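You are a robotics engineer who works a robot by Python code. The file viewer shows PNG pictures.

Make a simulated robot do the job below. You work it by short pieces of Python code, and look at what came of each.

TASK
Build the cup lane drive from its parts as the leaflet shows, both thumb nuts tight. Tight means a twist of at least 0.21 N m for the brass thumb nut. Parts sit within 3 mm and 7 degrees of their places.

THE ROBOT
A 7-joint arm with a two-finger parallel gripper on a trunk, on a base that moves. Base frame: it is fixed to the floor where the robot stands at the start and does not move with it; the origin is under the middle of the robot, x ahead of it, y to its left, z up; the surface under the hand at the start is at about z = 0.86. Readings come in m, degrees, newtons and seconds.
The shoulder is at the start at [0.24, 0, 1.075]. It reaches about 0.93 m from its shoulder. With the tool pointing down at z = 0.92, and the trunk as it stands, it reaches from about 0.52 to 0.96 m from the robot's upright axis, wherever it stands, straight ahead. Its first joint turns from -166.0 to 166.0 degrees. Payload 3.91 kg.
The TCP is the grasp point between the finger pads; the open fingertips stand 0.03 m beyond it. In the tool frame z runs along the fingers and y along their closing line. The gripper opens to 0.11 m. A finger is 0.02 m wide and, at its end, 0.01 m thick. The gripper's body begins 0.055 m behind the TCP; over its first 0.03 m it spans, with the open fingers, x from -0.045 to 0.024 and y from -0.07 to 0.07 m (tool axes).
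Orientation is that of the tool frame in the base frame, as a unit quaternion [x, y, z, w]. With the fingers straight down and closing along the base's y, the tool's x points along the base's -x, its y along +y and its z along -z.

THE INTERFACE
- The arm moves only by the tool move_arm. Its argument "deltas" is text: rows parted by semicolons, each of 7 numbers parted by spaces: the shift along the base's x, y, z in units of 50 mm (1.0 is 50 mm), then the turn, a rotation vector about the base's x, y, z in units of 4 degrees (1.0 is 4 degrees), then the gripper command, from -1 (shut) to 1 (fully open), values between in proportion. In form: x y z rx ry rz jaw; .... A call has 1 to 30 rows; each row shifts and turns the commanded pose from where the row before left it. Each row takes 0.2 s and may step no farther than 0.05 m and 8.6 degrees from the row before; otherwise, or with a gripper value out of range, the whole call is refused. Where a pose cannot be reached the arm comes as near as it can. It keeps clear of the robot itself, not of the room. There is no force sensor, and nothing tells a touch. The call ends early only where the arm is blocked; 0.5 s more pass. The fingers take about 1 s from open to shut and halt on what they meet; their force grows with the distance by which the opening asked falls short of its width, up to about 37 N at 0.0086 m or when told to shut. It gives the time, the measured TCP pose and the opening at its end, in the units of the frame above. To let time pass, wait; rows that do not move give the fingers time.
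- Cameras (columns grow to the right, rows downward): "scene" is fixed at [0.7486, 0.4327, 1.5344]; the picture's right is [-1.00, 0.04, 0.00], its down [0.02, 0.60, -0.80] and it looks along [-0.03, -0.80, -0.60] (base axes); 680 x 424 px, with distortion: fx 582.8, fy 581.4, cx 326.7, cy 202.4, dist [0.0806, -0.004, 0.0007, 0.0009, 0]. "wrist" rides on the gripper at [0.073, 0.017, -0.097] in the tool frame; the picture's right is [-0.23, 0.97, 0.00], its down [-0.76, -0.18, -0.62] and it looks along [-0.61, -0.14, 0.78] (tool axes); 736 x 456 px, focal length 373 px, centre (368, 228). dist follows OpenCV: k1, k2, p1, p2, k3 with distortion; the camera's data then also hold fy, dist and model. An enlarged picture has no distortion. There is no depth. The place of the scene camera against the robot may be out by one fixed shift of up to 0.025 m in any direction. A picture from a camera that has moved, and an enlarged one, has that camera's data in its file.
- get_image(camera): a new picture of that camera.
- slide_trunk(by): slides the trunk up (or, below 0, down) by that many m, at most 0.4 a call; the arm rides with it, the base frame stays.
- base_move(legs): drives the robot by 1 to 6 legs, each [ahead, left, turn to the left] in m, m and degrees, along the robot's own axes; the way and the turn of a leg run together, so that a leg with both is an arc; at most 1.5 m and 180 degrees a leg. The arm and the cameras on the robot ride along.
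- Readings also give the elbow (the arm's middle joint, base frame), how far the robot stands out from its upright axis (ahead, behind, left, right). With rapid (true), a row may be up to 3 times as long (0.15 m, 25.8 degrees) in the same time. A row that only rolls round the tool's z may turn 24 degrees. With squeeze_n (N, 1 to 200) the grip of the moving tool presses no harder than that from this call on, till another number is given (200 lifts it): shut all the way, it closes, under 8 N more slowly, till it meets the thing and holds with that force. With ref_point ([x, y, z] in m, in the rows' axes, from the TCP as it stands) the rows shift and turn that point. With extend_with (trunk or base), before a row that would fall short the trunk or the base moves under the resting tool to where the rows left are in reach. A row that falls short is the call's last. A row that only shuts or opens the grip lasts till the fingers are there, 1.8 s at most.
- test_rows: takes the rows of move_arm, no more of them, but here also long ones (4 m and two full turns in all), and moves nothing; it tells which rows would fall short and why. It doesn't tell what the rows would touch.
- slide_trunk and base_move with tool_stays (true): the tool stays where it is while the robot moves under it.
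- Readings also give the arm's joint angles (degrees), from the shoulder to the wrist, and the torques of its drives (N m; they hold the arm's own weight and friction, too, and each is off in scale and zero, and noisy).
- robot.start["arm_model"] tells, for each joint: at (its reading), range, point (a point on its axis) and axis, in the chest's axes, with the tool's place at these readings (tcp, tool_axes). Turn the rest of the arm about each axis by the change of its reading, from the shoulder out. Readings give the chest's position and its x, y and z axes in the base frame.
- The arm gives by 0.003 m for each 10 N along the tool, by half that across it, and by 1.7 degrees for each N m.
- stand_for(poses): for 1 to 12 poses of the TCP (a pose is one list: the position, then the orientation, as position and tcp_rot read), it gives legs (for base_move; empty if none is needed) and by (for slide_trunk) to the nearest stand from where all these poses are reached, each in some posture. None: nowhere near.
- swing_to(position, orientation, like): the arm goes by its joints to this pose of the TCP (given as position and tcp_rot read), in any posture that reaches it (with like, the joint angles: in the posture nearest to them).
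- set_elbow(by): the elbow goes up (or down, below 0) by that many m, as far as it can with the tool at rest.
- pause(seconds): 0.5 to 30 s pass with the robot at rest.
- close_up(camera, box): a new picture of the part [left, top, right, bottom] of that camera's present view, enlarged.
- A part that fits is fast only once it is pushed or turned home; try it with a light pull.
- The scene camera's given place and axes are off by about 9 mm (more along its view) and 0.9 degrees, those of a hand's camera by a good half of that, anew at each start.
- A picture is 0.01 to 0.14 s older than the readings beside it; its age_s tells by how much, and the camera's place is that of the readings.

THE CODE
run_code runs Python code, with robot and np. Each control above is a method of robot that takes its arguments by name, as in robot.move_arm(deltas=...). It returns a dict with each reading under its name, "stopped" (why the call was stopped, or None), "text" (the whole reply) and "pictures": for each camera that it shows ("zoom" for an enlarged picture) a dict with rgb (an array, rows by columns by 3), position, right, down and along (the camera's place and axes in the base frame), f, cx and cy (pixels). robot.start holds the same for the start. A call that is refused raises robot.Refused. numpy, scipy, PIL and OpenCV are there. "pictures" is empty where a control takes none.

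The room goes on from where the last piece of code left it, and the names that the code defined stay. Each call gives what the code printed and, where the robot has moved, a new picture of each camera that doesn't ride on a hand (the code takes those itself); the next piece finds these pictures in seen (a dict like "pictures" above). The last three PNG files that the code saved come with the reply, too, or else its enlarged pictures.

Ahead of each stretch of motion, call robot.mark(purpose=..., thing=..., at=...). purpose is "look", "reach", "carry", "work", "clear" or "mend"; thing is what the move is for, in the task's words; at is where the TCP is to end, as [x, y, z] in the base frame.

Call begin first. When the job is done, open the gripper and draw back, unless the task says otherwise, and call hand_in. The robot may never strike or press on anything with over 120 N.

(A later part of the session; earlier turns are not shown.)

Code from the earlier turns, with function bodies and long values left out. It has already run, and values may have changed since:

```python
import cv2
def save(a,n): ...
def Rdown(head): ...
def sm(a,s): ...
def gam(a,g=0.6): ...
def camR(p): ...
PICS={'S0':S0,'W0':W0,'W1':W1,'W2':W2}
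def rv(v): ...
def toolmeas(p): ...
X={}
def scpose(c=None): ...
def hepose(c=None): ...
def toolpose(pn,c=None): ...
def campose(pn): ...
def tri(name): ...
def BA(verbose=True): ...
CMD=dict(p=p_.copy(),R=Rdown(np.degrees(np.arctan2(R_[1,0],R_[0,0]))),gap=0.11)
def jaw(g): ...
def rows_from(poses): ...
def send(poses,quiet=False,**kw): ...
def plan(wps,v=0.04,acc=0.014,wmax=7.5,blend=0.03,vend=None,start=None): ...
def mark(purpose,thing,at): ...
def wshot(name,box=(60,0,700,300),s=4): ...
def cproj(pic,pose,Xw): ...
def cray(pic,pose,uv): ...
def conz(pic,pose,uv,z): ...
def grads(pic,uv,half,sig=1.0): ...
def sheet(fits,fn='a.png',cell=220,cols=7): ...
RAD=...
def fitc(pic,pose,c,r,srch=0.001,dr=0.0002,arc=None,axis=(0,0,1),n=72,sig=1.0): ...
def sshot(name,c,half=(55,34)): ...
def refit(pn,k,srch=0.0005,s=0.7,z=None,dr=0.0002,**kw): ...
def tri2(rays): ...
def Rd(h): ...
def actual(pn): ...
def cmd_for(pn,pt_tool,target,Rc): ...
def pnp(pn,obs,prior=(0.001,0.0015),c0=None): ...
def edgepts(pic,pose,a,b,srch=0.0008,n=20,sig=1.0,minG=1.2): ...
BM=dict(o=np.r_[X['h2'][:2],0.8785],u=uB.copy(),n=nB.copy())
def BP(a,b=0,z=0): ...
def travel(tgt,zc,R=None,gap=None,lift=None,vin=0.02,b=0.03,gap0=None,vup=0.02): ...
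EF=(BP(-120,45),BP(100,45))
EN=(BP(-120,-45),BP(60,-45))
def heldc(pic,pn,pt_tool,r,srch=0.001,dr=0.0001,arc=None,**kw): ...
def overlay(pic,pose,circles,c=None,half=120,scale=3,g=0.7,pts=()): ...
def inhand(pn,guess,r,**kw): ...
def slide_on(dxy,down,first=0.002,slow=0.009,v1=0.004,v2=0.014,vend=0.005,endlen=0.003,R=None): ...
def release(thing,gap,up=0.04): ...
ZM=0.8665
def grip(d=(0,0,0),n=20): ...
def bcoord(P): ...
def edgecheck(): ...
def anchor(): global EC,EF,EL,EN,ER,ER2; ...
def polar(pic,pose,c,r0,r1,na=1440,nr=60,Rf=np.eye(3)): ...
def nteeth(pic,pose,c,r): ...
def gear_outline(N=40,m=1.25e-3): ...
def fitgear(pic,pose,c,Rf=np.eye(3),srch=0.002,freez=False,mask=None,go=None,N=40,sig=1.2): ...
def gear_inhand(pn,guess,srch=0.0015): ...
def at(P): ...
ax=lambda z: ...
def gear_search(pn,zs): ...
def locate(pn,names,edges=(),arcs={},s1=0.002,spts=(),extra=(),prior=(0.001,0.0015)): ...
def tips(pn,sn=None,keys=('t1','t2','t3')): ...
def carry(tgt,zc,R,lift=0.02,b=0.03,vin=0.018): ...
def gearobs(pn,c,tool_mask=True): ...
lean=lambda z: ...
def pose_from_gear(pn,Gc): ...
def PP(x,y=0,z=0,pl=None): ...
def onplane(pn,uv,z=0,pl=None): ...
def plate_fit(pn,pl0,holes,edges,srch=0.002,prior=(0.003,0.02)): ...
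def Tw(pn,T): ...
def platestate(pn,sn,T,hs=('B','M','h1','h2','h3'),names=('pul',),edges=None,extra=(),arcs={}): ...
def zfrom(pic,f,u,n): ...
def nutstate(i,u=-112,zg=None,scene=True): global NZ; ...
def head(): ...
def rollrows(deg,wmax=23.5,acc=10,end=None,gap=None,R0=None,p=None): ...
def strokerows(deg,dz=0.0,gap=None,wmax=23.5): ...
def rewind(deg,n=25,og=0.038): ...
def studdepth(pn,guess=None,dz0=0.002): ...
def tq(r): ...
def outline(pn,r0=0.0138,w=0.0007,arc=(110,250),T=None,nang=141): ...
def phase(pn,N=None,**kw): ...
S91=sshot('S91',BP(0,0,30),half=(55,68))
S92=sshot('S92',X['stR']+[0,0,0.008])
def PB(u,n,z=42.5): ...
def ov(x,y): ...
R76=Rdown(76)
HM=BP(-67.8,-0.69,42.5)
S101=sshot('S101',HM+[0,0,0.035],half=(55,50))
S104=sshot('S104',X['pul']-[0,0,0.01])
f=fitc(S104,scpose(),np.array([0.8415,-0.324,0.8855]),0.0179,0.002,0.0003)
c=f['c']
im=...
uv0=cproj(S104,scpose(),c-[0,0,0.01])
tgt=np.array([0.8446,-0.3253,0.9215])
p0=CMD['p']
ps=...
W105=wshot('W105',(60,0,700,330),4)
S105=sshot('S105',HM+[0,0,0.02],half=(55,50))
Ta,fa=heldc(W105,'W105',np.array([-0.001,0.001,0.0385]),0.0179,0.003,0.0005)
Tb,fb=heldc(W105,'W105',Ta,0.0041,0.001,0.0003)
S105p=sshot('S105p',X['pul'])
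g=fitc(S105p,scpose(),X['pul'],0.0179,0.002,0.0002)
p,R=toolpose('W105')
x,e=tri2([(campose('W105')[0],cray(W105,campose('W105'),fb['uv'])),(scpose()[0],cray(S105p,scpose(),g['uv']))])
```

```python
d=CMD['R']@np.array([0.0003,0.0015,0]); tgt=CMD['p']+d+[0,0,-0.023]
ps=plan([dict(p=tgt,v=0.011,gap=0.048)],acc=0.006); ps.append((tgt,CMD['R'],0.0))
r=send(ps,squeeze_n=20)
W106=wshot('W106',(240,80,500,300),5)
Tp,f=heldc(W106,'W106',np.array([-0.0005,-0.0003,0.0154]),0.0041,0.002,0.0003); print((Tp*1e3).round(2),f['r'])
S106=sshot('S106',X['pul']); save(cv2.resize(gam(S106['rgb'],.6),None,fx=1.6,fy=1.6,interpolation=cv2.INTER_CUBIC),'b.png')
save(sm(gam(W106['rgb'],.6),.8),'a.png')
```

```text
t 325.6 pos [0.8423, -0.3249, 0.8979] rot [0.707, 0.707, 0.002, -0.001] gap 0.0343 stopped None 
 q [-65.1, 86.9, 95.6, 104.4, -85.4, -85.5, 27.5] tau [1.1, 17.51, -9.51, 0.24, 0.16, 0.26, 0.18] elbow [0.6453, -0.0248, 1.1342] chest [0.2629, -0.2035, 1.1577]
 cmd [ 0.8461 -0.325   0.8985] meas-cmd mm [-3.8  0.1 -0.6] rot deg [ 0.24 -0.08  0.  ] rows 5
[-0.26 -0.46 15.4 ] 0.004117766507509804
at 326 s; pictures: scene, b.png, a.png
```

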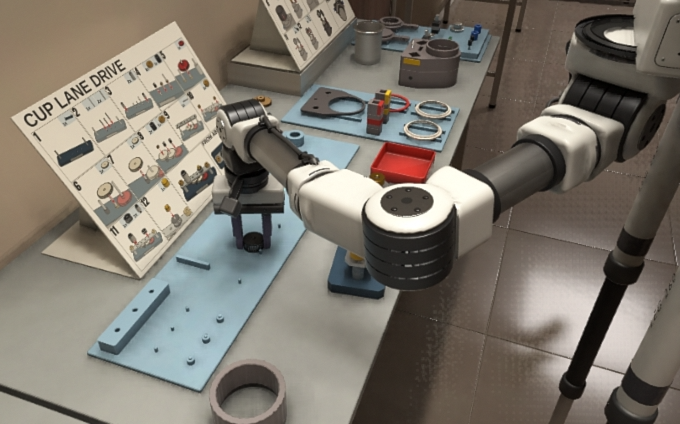

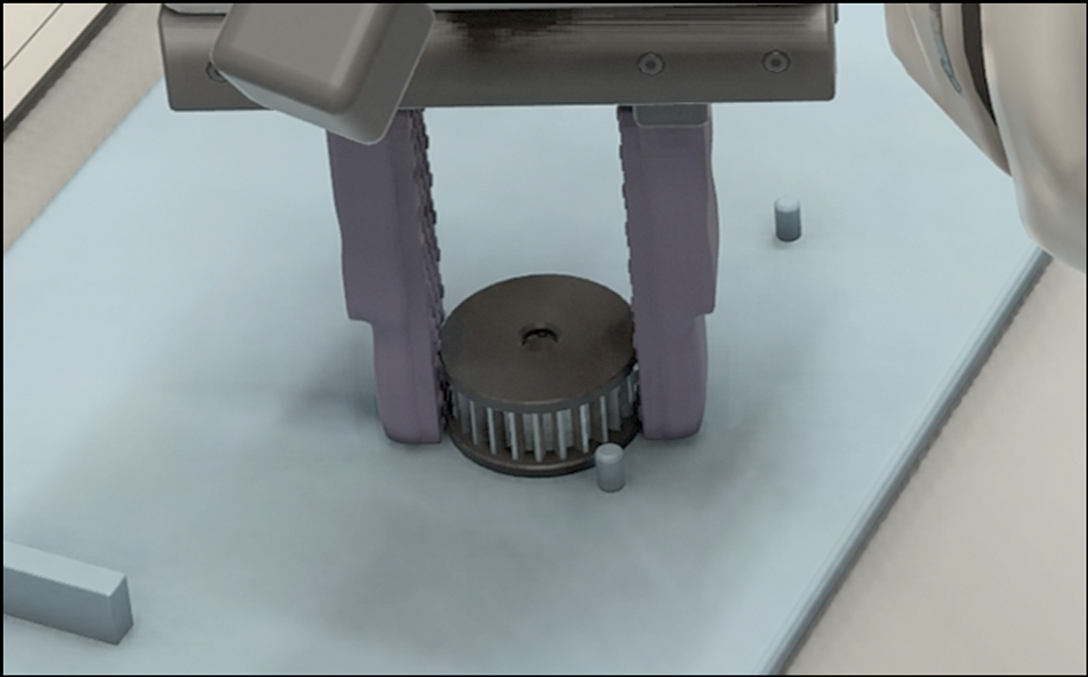

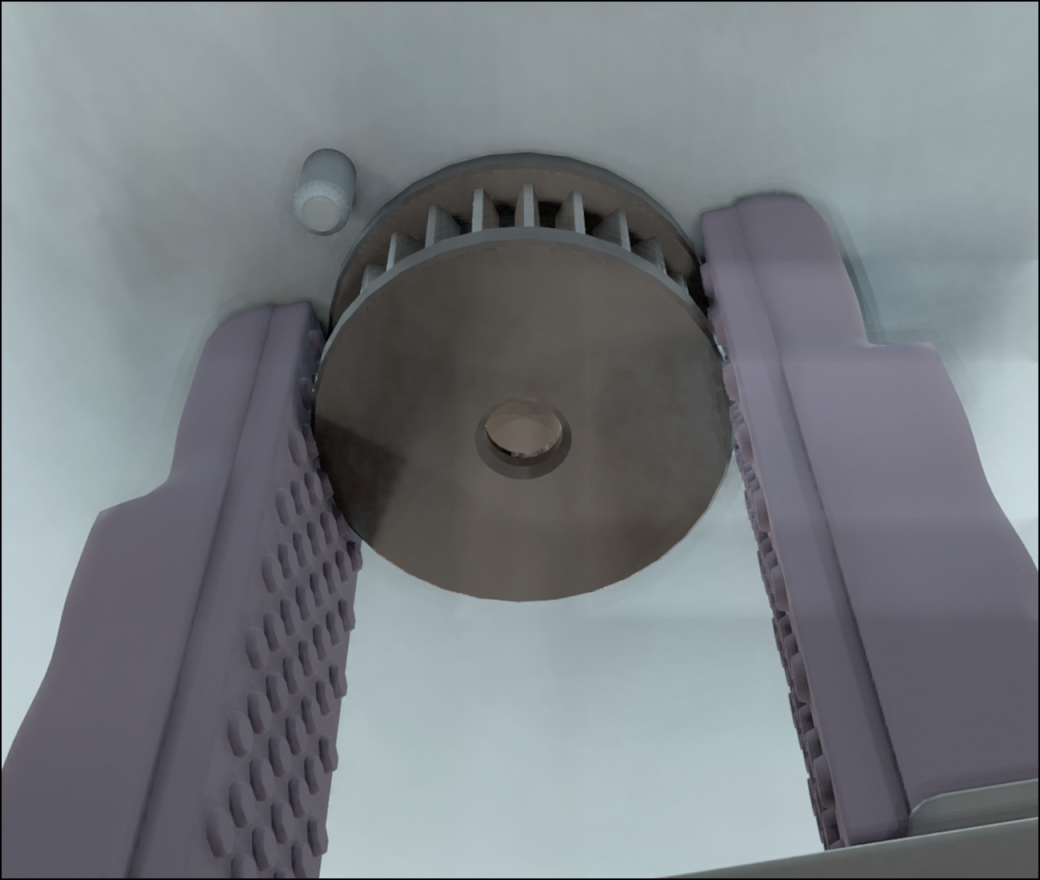

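```python
fl=[]
for S in (S91,S92,S101):
    f=fitc(S,scpose(),BP(33.8,0,70),0.0019,0.001,0.0002); print(bcoord(f['c']).round(2),f['r']); fl.append(('t3',f))
for k,u in (('t1',-33.8),('t2',0)):
    f=fitc(S91,scpose(),BP(u,0,44),0.0019,0.001,0.0002); print(k,bcoord(f['c']).round(2),f['r']); fl.append((k,f))
sheet(fl,'c.png',cell=250)
Tp=np.array([-0.0002,-0.00045,0.0152])
TIP3=BP(33.8,0,70)
tgt=np.r_[(TIP3-R76@Tp)[:2]+[0.0033,-0.0006],0.9845]
mark('carry','black pulley',tgt-[0,0,0.032])
r=send(carry(tgt,1.005,R76,lift=0.02))
W107=wshot('W107',(60,0,700,330),4); save(sm(gam(W107['rgb'],.7),0.6),'a.png')
S107=sshot('S107',TIP3,half=(55,34)); save(cv2.resize(gam(S107['rgb'],.7),None,fx=1.6,fy=1.6,interpolation=cv2.INTER_CUBIC),'b.png')
```

```text
[33.83  0.11 70.  ] 0.0017000030594765676
[33.92  0.07 70.  ] 0.001734114389805001
[33.64 -0.73 70.  ] 0.0017171233000439154
t1 [-33.52   0.19  44.  ] 0.001705886009881538
t2 [ 0.42  0.13 44.  ] 0.0016999906652219083
t 328.6 pos [0.6366, -0.3738, 0.9835] rot [0.789, 0.615, -0.001, -0.002] gap 0.0343 stopped None 
 q [-67.7, 93.9, 85.7, 139.9, -95.9, -89.8, 9.2] tau [0.25, 12.58, -7.9, -1.22, 0.11, 0.25, 0.18] elbow [0.6309, -0.0147, 1.1862] chest [0.2632, -0.204, 1.1605]
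 cmd [ 0.6412 -0.3738  0.9845] meas-cmd mm [-4.6  0.  -1. ] rot deg [ 0.11  0.23 -0.13] rows 13
at 329 s; pictures: scene, c.png, a.png, b.png
```

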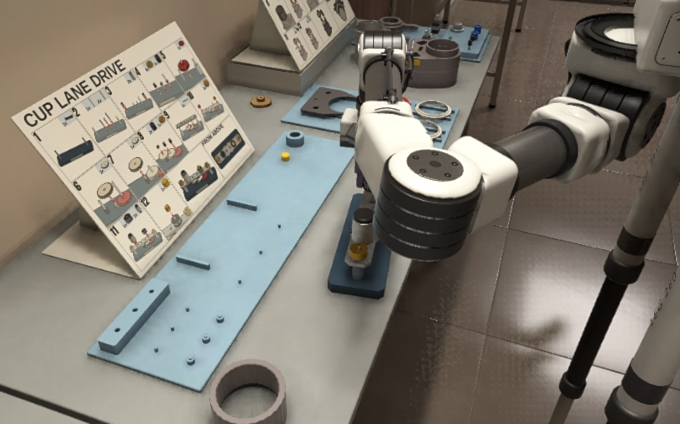

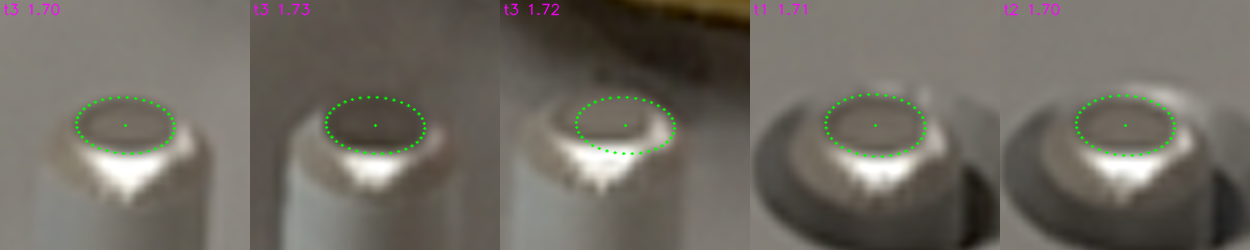

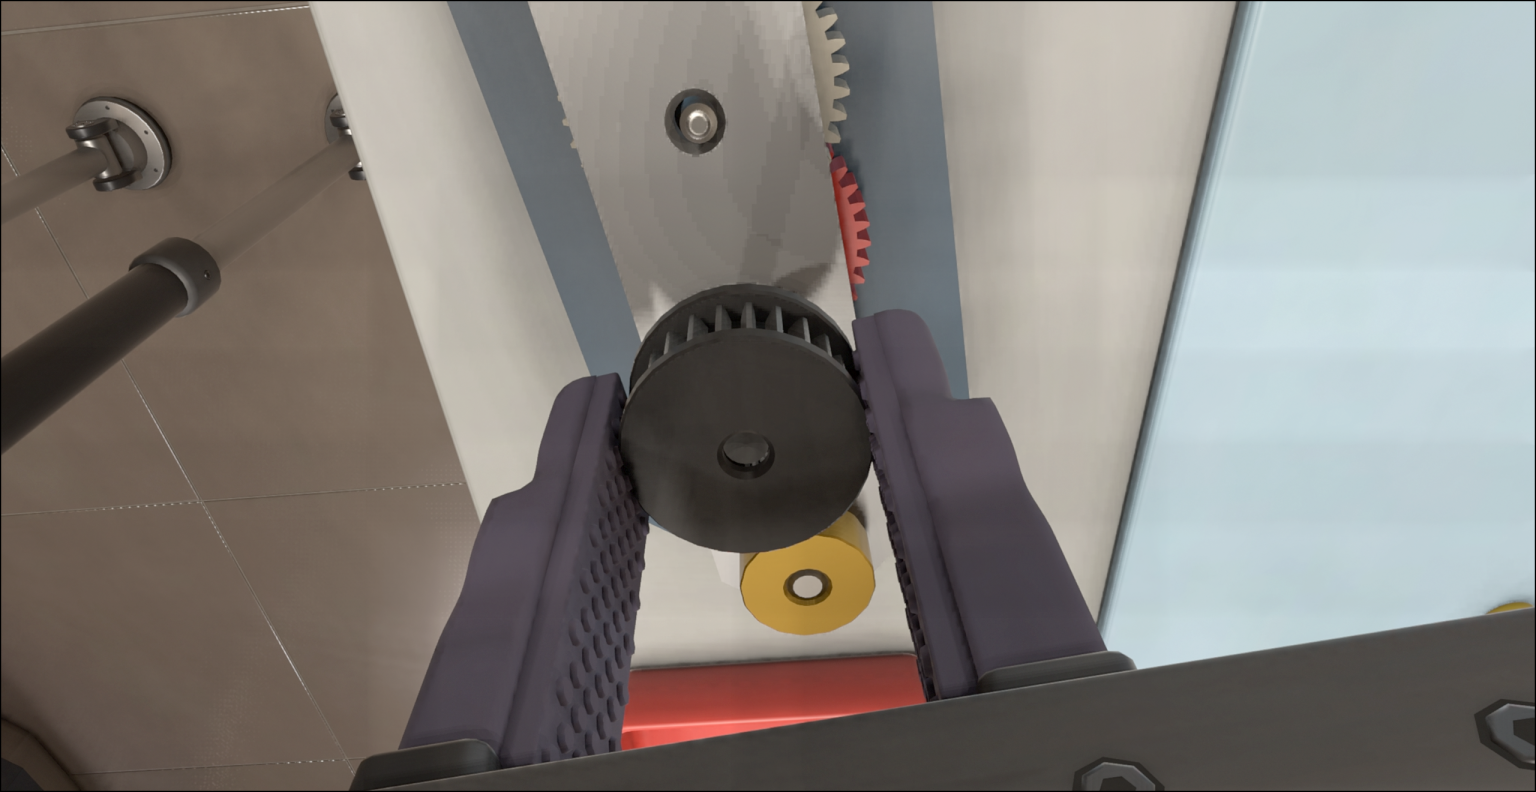

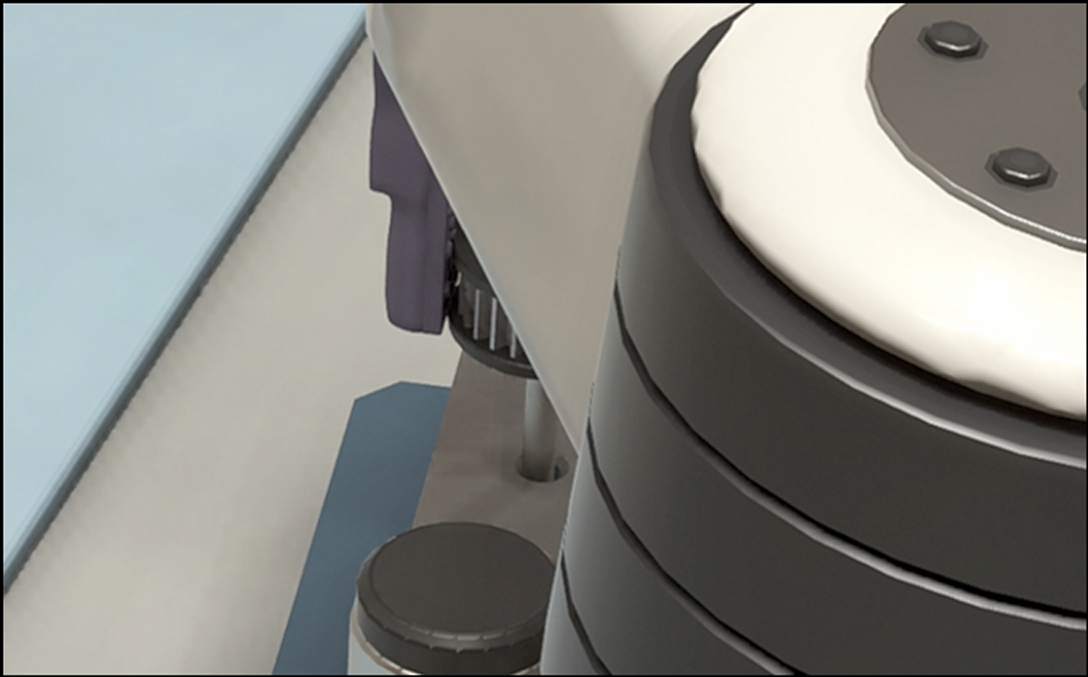

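```python
X['ph2']=PB(0,0);RAD['ph2']=4.97; X['stR2']=BP(88,0.1,58.4);RAD['stR2']=3.0
PE1=(PB(-10,20),PB(30,20));PE2=(PB(-10,-20),PB(30,-20))
ff=locate('W107',['stR2','t2','ph2'],[PE1,PE2,EF,EN],s1=0.003)
p,R=toolpose('W107')
Tq,f1=heldc(W107,'W107',Tp,0.0041,0.001,0.0002); print('in hand',(Tq*1e3).round(2),f1['r'],bcoord(f1['c']).round(2),'bottom',bcoord(p+R@(Tq+[0,0,0.0168])).round(2))
Tr,f2=heldc(W107,'W107',Tq,0.018,0.001,0.0003); print('rim',(Tr*1e3).round(2),f2['r'])
Tb,f3=heldc(W107,'W107',Tq+[0,0,0.0168],0.018,0.001,0.0,arc=None); 
sheet(ff+[('b',f1),('r',f2)],'a.png',cell=300)
cb=p+R@(Tq+[0,0,0.0168])
im1=overlay(S107,scpose(),[(cb,0.018),(TIP3,0.003),(BP(33.8,0,42.5),0.003),(PB(33.8,0),0.00497),(BP(-67.6,-0.6,92.5),0.0152)],c=TIP3-[0,0,0.015],half=(130,160),scale=3.4)
im2=overlay(W107,campose('W107'),[(cb,0.018),(TIP3,0.003),(p+R@Tq,0.018)],c=cb,half=(260,340),scale=1.6)
save(np.hstack([im1,im2]),'b.png')
```

```text
W107 res {'stR2': (0.8, -0.1), 't2': (1.5, 0.3), 'ph2': (-0.2, -0.5)} edges n=55 med 0.4
 tool [ 0.6375 -0.3727  0.9852] sd mm [0.1  0.12 0.18] act-cmd [-3.66  1.1   0.69] z-axis mrad [-2.5  0.8] vs reading [ 1.1 -0.8 -0. ] [-0.02 -0.03 -0.02]
in hand [-0.12 -0.44 15.2 ] 0.00411064594377196 [33.32 -0.5  91.15] bottom [33.32 -0.54 74.35]
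rim [ 0.13 -0.41 15.2 ] 0.018019636328243705
at 329 s; pictures: a.png, b.png
```

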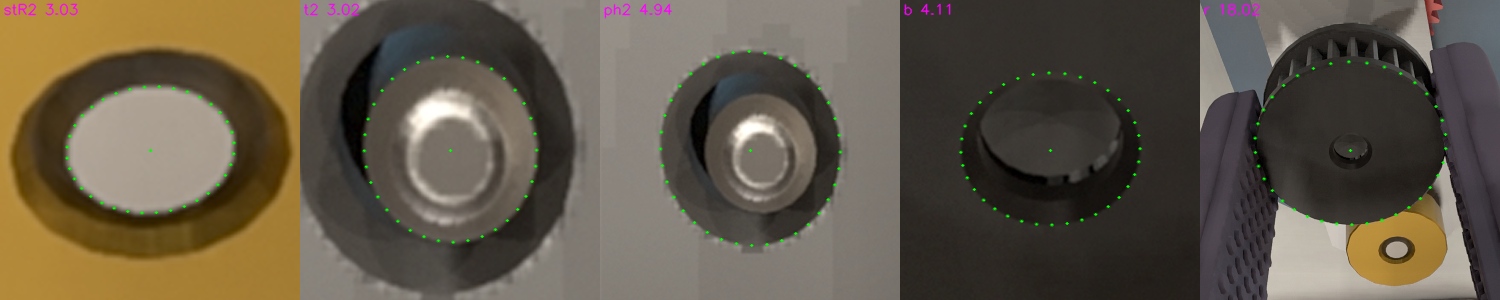

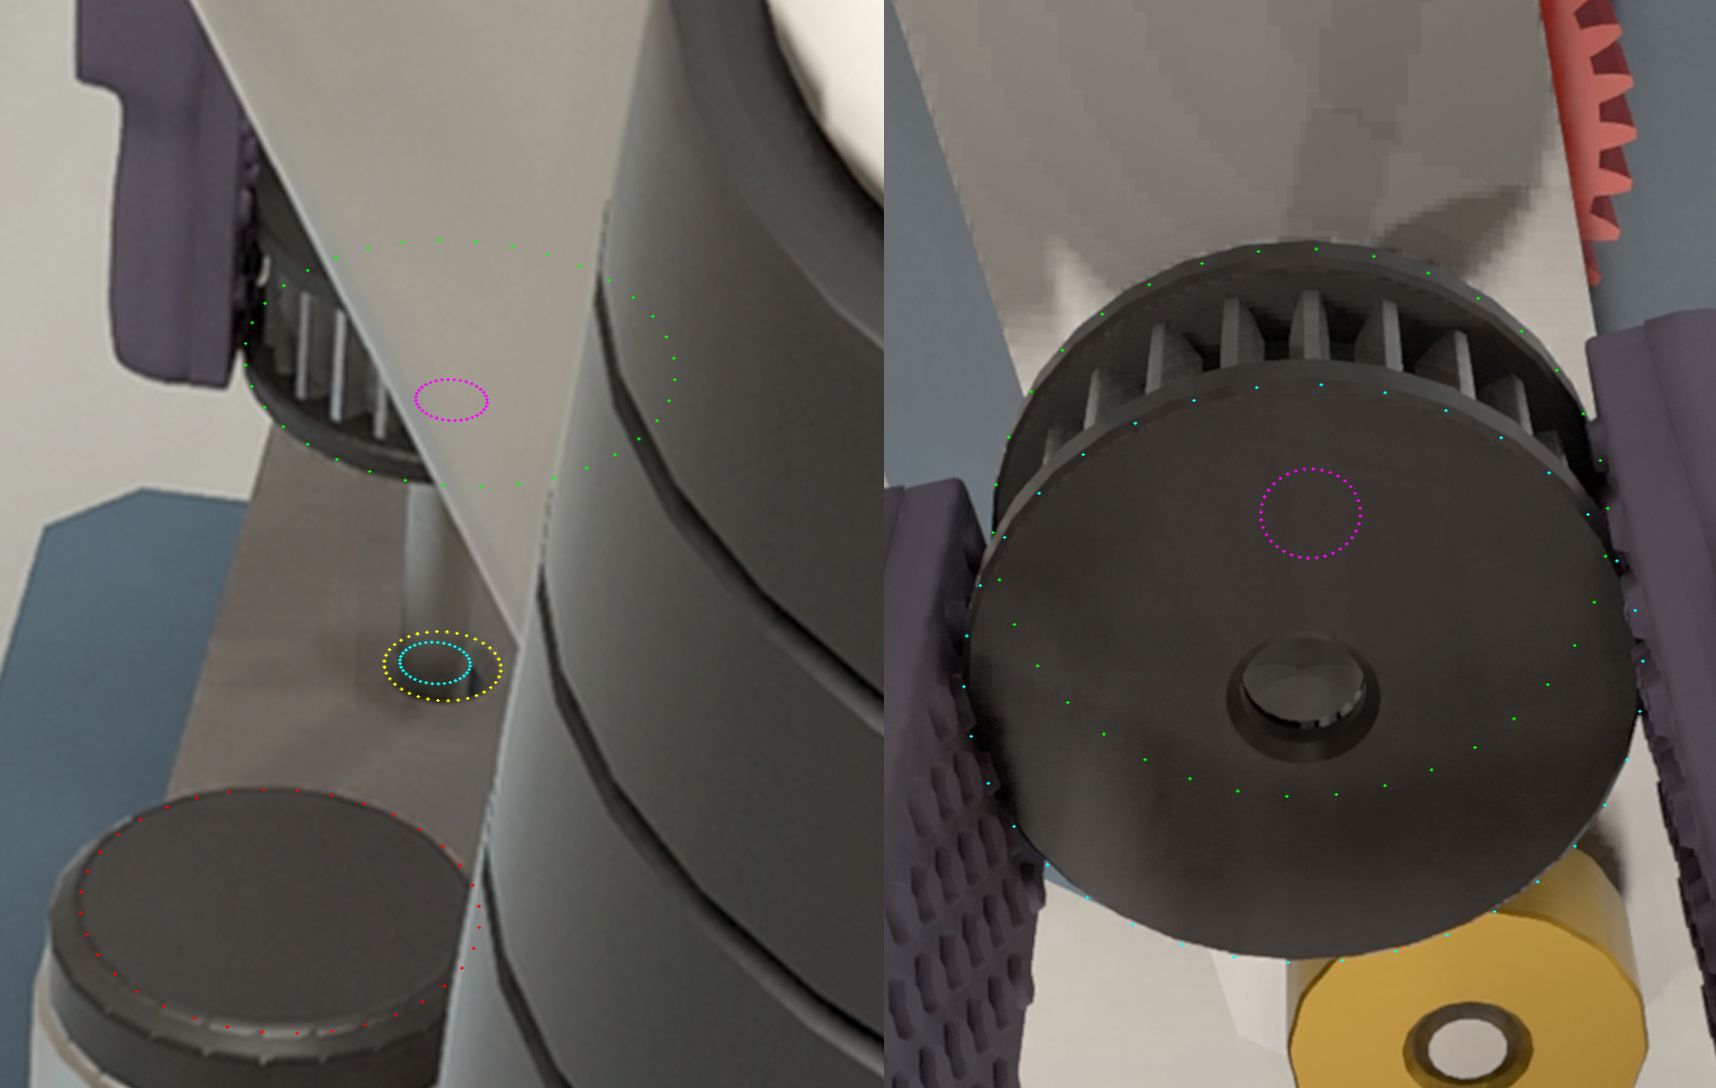

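```python
d=0.0006*BM['u']+0.00055*BM['n']
r=send(slide_on(d,0.032,first=0.002,slow=0.009,v1=0.004,v2=0.011,vend=0.004))
W108=wshot('W108',(60,0,700,330),4); save(sm(gam(W108['rgb'],.7),0.6),'a.png')
X['ph2']=PB(0,0)
ff=locate('W108',['stR2','t2','ph2'],[PE1,PE2,EF,EN],s1=0.003)
p,R=toolpose('W108')
Tq2,f1=heldc(W108,'W108',Tq,0.0041,0.002,0.0002); print('in hand',(Tq2*1e3).round(2),f1['r'],bcoord(f1['c']).round(2))
S108=sshot('S108',TIP3,half=(55,34)); save(cv2.resize(gam(S108['rgb'],.7),None,fx=1.6,fy=1.6,interpolation=cv2.INTER_CUBIC),'b.png')
```

```text
t 330.4 pos [0.638, -0.3739, 0.9524] rot [0.789, 0.615, -0.001, -0.002] gap 0.0343 stopped None 
 q [-67.4, 92.1, 91.4, 140.0, -90.4, -87.5, 8.8] tau [1.12, 13.82, -7.82, -0.45, 0.12, 0.13, 0.11] elbow [0.638, -0.0113, 1.1701] chest [0.2632, -0.2034, 1.1605]
 cmd [ 0.6416 -0.3745  0.9525] meas-cmd mm [-3.6  0.6 -0.1] rot deg [ 0.11  0.23 -0.13] rows 7
W108 res {'stR2': (0.2, -0.4), 't2': (2.0, 0.3), 'ph2': (-0.3, -0.3)} edges n=50 med 0.6
 tool [ 0.638  -0.3732  0.9534] sd mm [0.06 0.08 0.14] act-cmd [-3.52  1.32  0.85] z-axis mrad [-2.2  0. ] vs reading [-0.3 -0.5 -0.3] [ 0.01 -0.06 -0.01]
in hand [-0.15 -0.44 15.2 ] 0.0041146572414282 [33.72  0.15 59.31]
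at 330 s; pictures: scene, a.png, b.png
```

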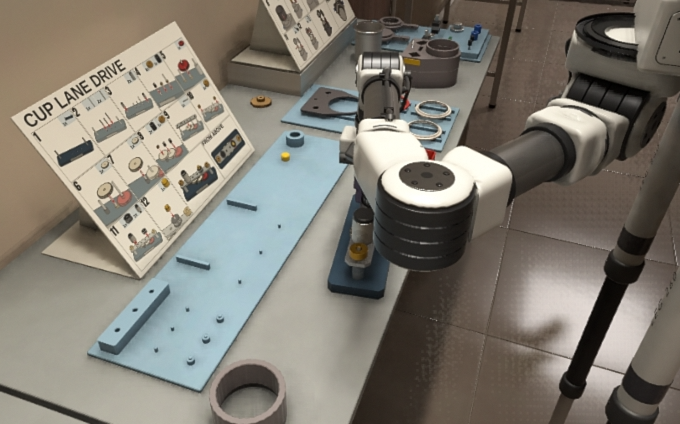

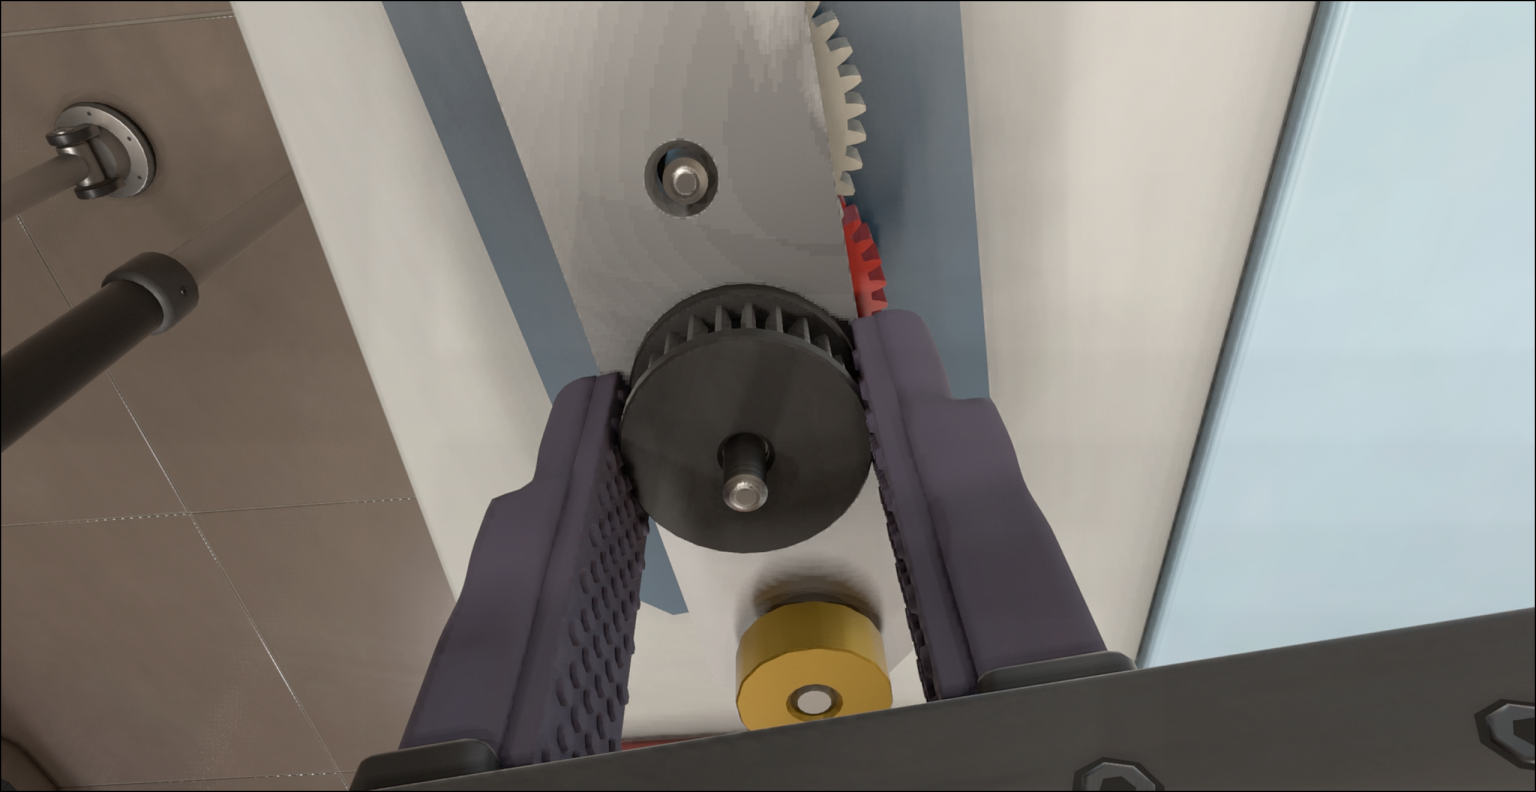

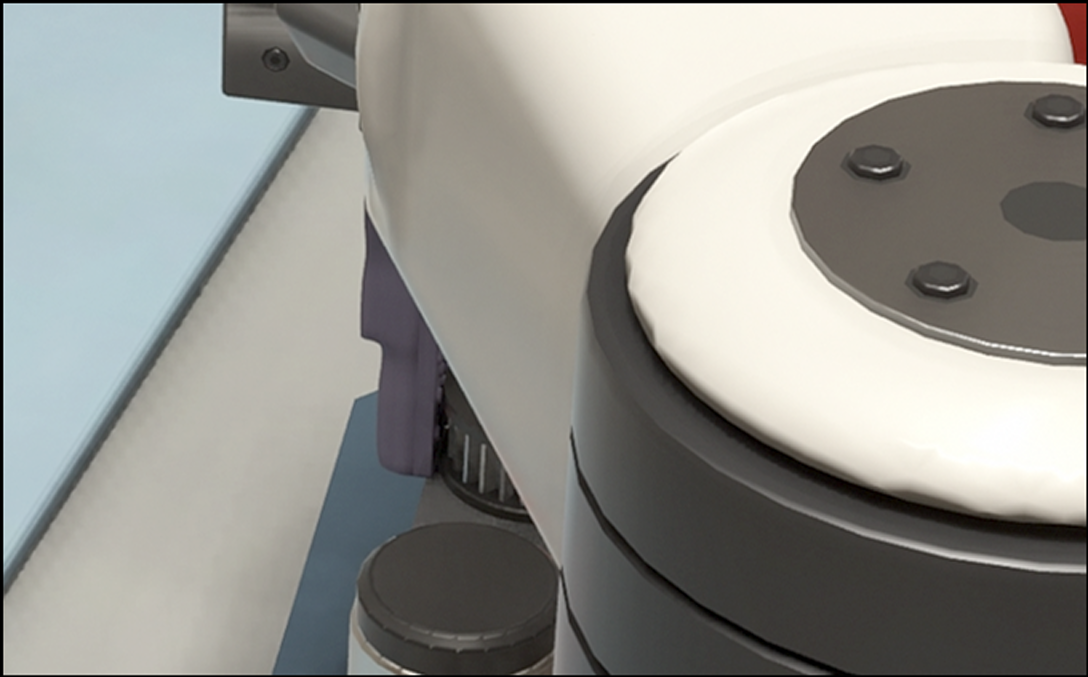

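```python
release('black pulley',0.05)
Tq3,f1=inhand('W109',Tq2,0.0041,srch=0.002,dr=0.0002); print('released',(Tq3*1e3).round(2),f1['r'])
Tr3,f2=heldc(PICS['W109'],'W109',Tq3,0.018,0.001,0.0003); print((Tr3*1e3).round(2),f2['r'])
save(gam(PICS['W109']['rgb'],.6),'c.png')
tgt=np.array([0.7984,-0.6014,0.918])
mark('reach','yellow cap',tgt-[0,0,0.02])
p0=CMD['p']
ps=plan([dict(p=p0+[0,0,0.03],v=0.02,b=0),dict(p=np.r_[p0[:2],1.0],b=0.015),dict(p=np.r_[tgt[:2],0.995],gap=0.042,b=0.06),dict(p=tgt,v=0.028)])
r=send(ps)
W110=wshot('W110',(60,0,700,330),4); save(sm(gam(W110['rgb'],.7),0.6),'a.png')
S110=sshot('S110',BP(0,0,50),half=(55,60)); save(cv2.resize(gam(S110['rgb'],.7),None,fx=1.5,fy=1.5,interpolation=cv2.INTER_CUBIC),'b.png')
```

```text
released [-0.16 -0.47 15.2 ] 0.004096647763470448
[ 0.11 -0.42 15.2 ] 0.01798773828850146
t 334.3 pos [0.7947, -0.6021, 0.9179] rot [0.786, 0.618, -0.001, -0.003] gap 0.0424 stopped None 
 q [-26.8, 88.8, 94.0, 87.0, -89.2, -86.2, 20.7] tau [0.82, 19.53, -8.98, 0.14, 0.15, 0.29, 0.14] elbow [0.7153, -0.2525, 1.151] chest [0.2624, -0.2027, 1.1588]
 cmd [ 0.7984 -0.6014  0.918 ] meas-cmd mm [-3.7 -0.7 -0.1] rot deg [0.2  0.3  0.35] rows 14
at 334 s; pictures: scene, c.png, a.png, b.png
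```

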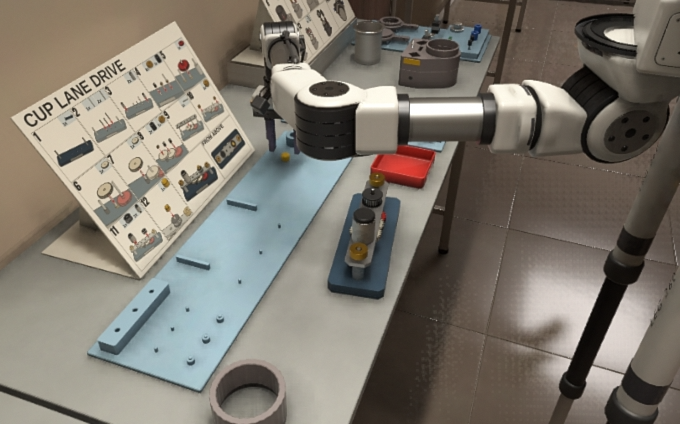

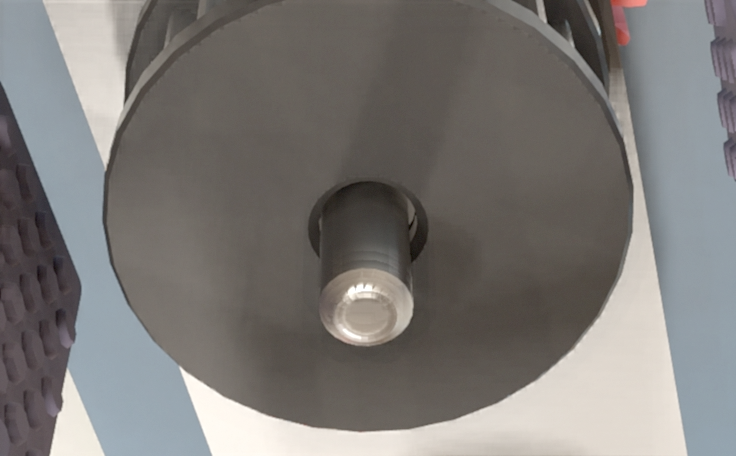

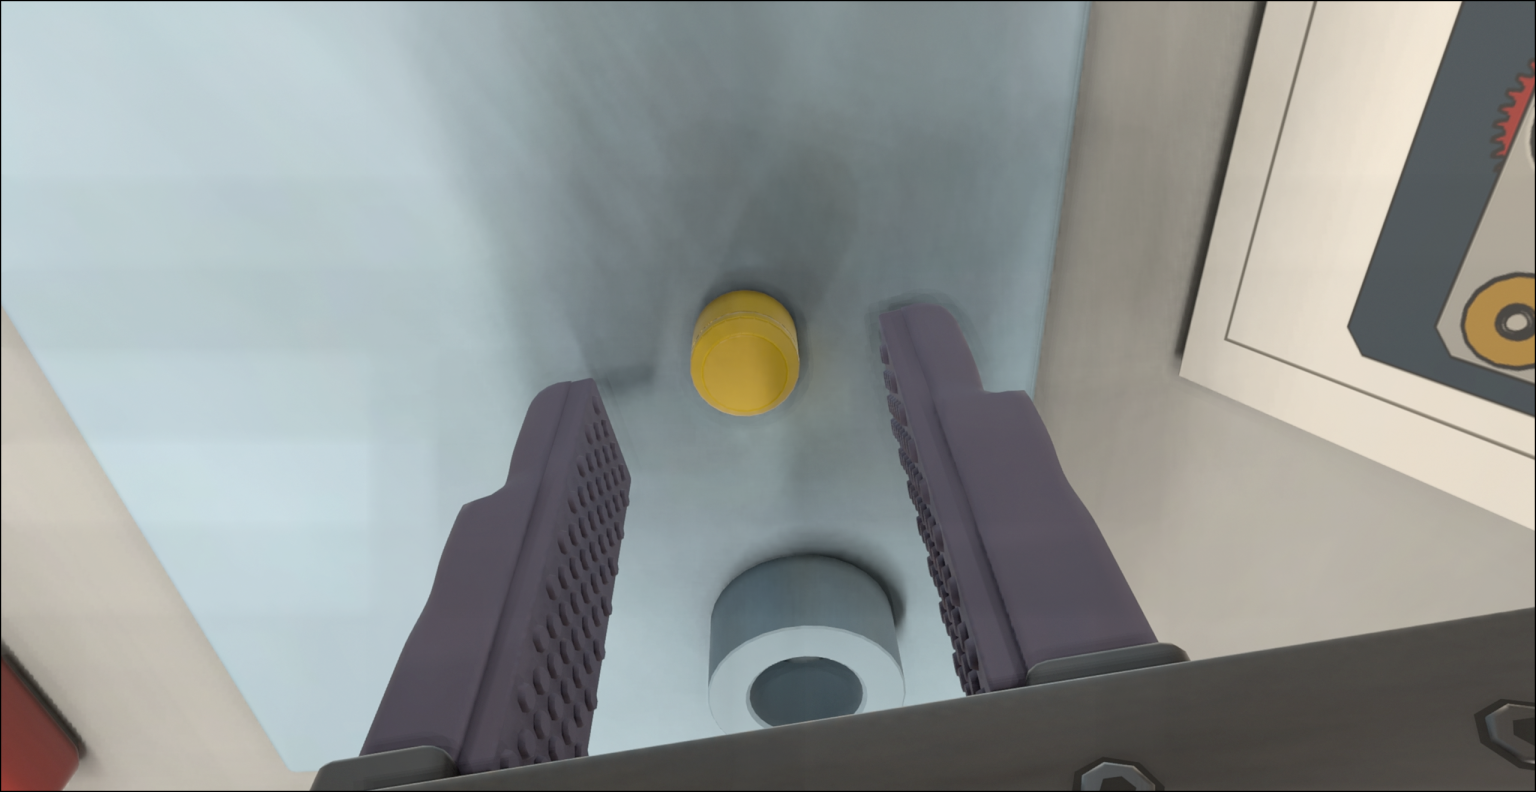

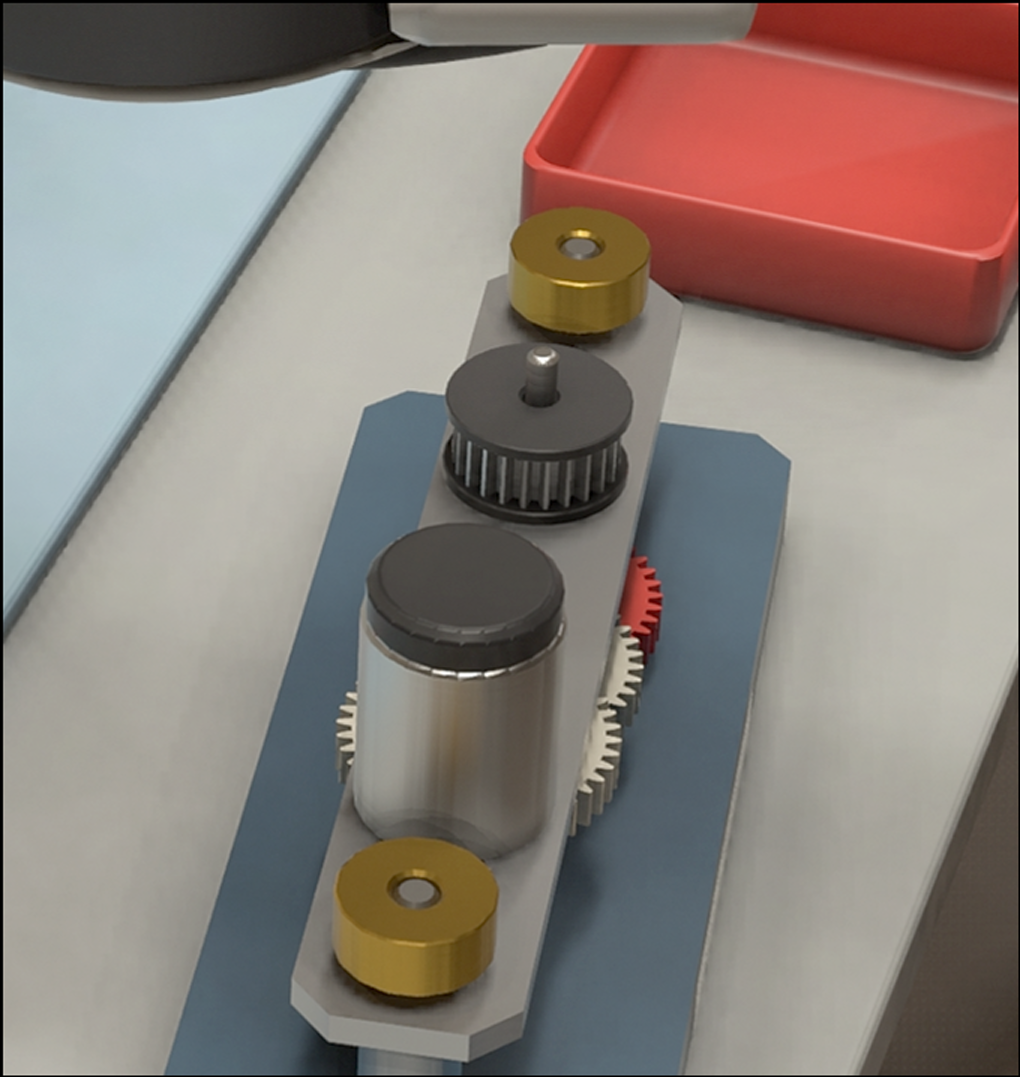

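```python
fl=[]
for k,(u,n,z,rr) in dict(pul=(33.8,0.1,59.3,0.018),mot=(-67.6,-0.6,92.5,0.0152),nL=(-112,-0.2,58.7,0.0136),nR=(88,0.1,58.7,0.0136),tip=(33.8,0.1,70,0.0017)).items():
    f=fitc(S110,scpose(),BP(u,n,z),rr,0.0012,0.0002); print(k,bcoord(f['c']).round(2),round(f['r']*1e3,2),'z if on axis',round(zfrom(S110,f,u,n)[0],2)); fl.append((k,f))
Tc,fc=heldc(W110,'W110',np.array([-0.0005,-0.0003,0.0395]),0.0072,0.003,0.0003); print('cap',(Tc*1e3).round(2),fc['r']); fl.append(('cap',fc))
S110c=sshot('S110c',X['cap']); g=fitc(S110c,scpose(),X['cap'],0.0072,0.002,0.0003); print(g['c'],g['r']); fl.append(('capS',g))
sheet(fl,'a.png',cell=380,cols=4)
p,R=toolpose('W110'); c=fc['c']; print(p,c)
im1=overlay(S110c,scpose(),[(X['cap'],0.0072),(np.r_[X['cap'][:2],ZM],0.0093)],c=X['cap']-[0,0,0.006],half=(50,50),scale=8)
im2=overlay(W110,campose('W110'),[(c,0.0072),(c-[0,0,0.002],0.0093),(c-[0,0,0.0125],0.0093)],c=c-[0,0,0.005],half=(133.4,133.4),scale=3)
save(np.hstack([im1,im2]),'b.png')
```

```text
pul [33.65  0.36 59.3 ] 17.97 z if on axis 59.22
mot [-67.04  -0.19  92.5 ] 15.0 z if on axis 92.96
nL [-111.75   -0.17   58.7 ] 13.62 z if on axis 58.92
nR [87.   0.1 58.7] 13.8 z if on axis 58.03
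tip [33.38 -0.5  70.  ] 1.74 z if on axis 69.66
cap [-0.16 -0.91 39.5 ] 0.007499845629275315
[ 0.795  -0.6014  0.8792] 0.0069716520600566715
[ 0.7956 -0.602   0.919 ] [ 0.7946 -0.6018  0.8795]
at 334 s; pictures: a.png, b.png
```

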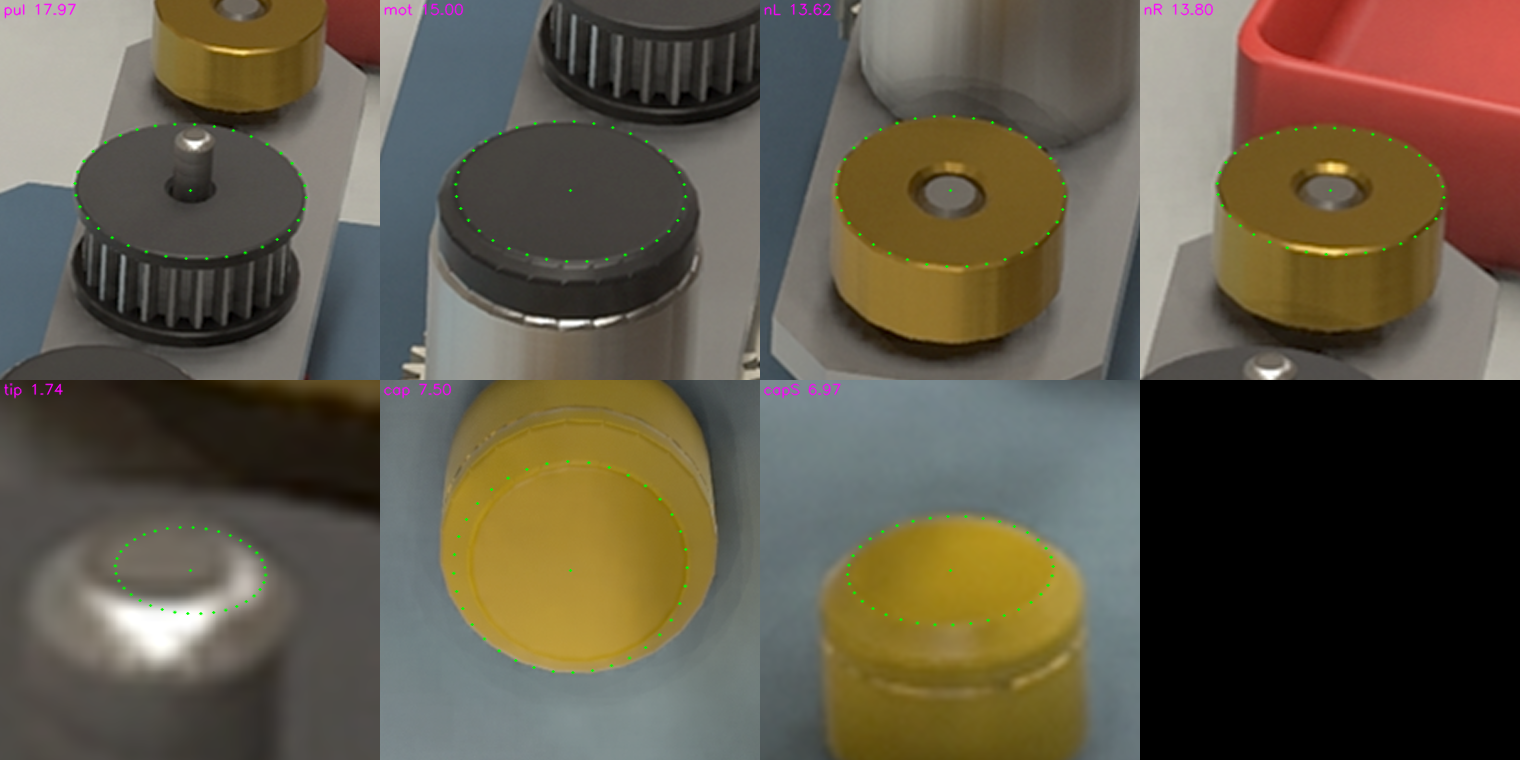

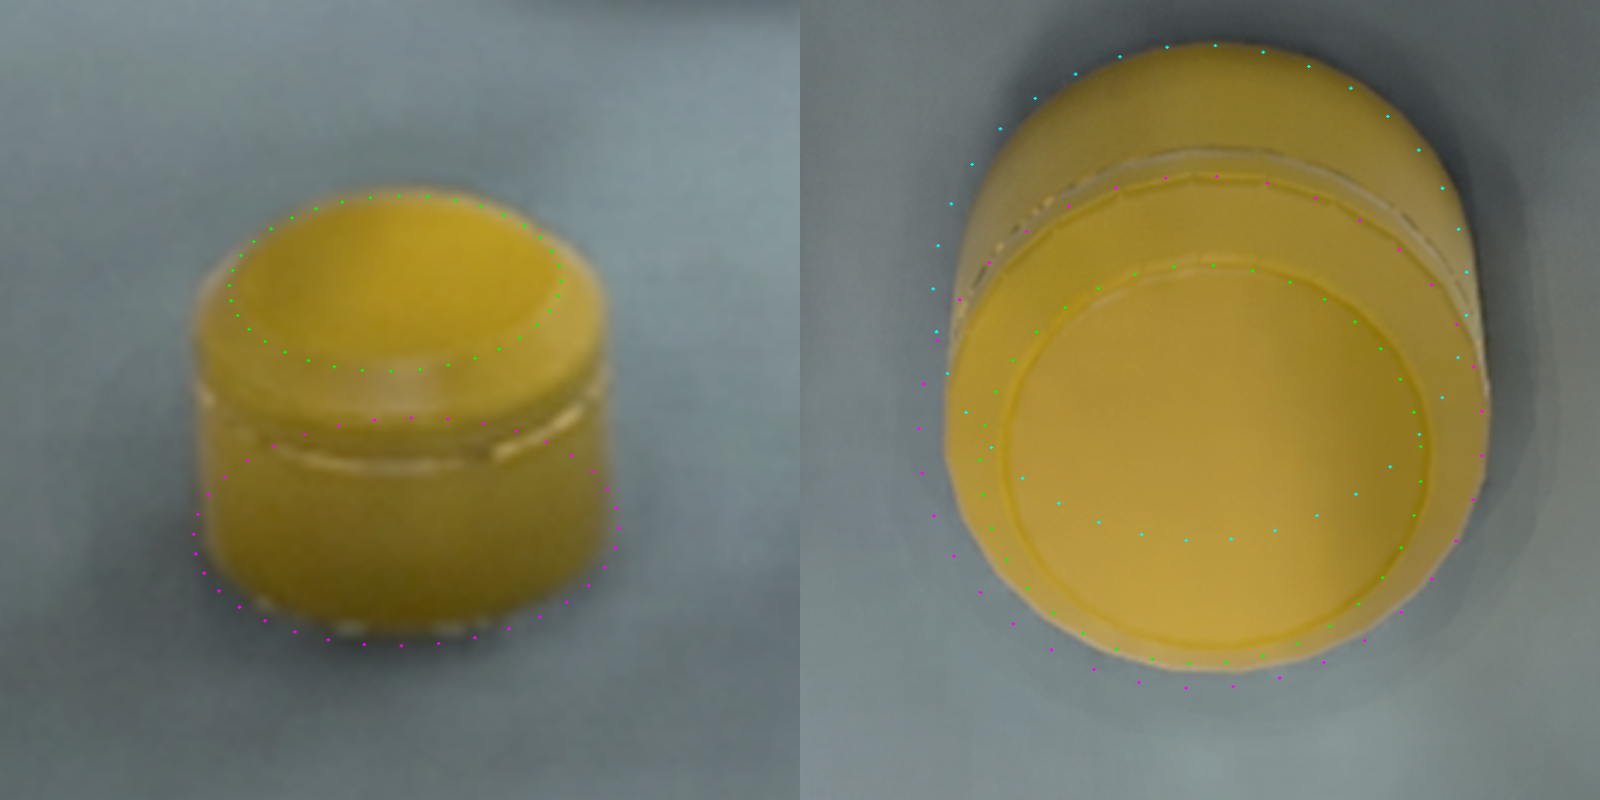

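```python
d=CMD['R']@np.array([0.0005,-0.0001,0]); tgt=CMD['p']+d+[0,0,-0.0197]
ps=plan([dict(p=tgt,v=0.011,gap=0.032)],acc=0.006); ps.append((tgt,CMD['R'],0.0))
r=send(ps,squeeze_n=30)
Tc,f=inhand('W111',np.array([-0.0005,-0.0003,0.0198]),0.007,srch=0.0012,dr=0.00005); print((Tc*1e3).round(2),f['r'])
Tc2,f2=heldc(PICS['W111'],'W111',Tc+[0,0,0.002],0.009,0.001,0.0001); print((Tc2*1e3).round(2),f2['r'])
sheet([('t',f),('c',f2)],'a.png',cell=600)
```

```text
t 336.6 pos [0.7932, -0.5998, 0.8985] rot [0.786, 0.618, 0.0, -0.003] gap 0.0174 stopped None 
 q [-26.9, 87.0, 95.1, 87.0, -87.5, -85.0, 20.6] tau [0.87, 19.38, -8.99, -0.23, 0.06, 0.2, 0.12] elbow [0.715, -0.2489, 1.1392] chest [0.2622, -0.2027, 1.1589]
 cmd [ 0.7984 -0.6009  0.8983] meas-cmd mm [-5.2  1.1  0.2] rot deg [0.27 0.21 0.35] rows 5
[-1.21 -0.39 19.8 ] 0.007011881844097147
[-1.22 -0.36 21.8 ] 0.008998775049704753
at 337 s; pictures: scene, a.png
```

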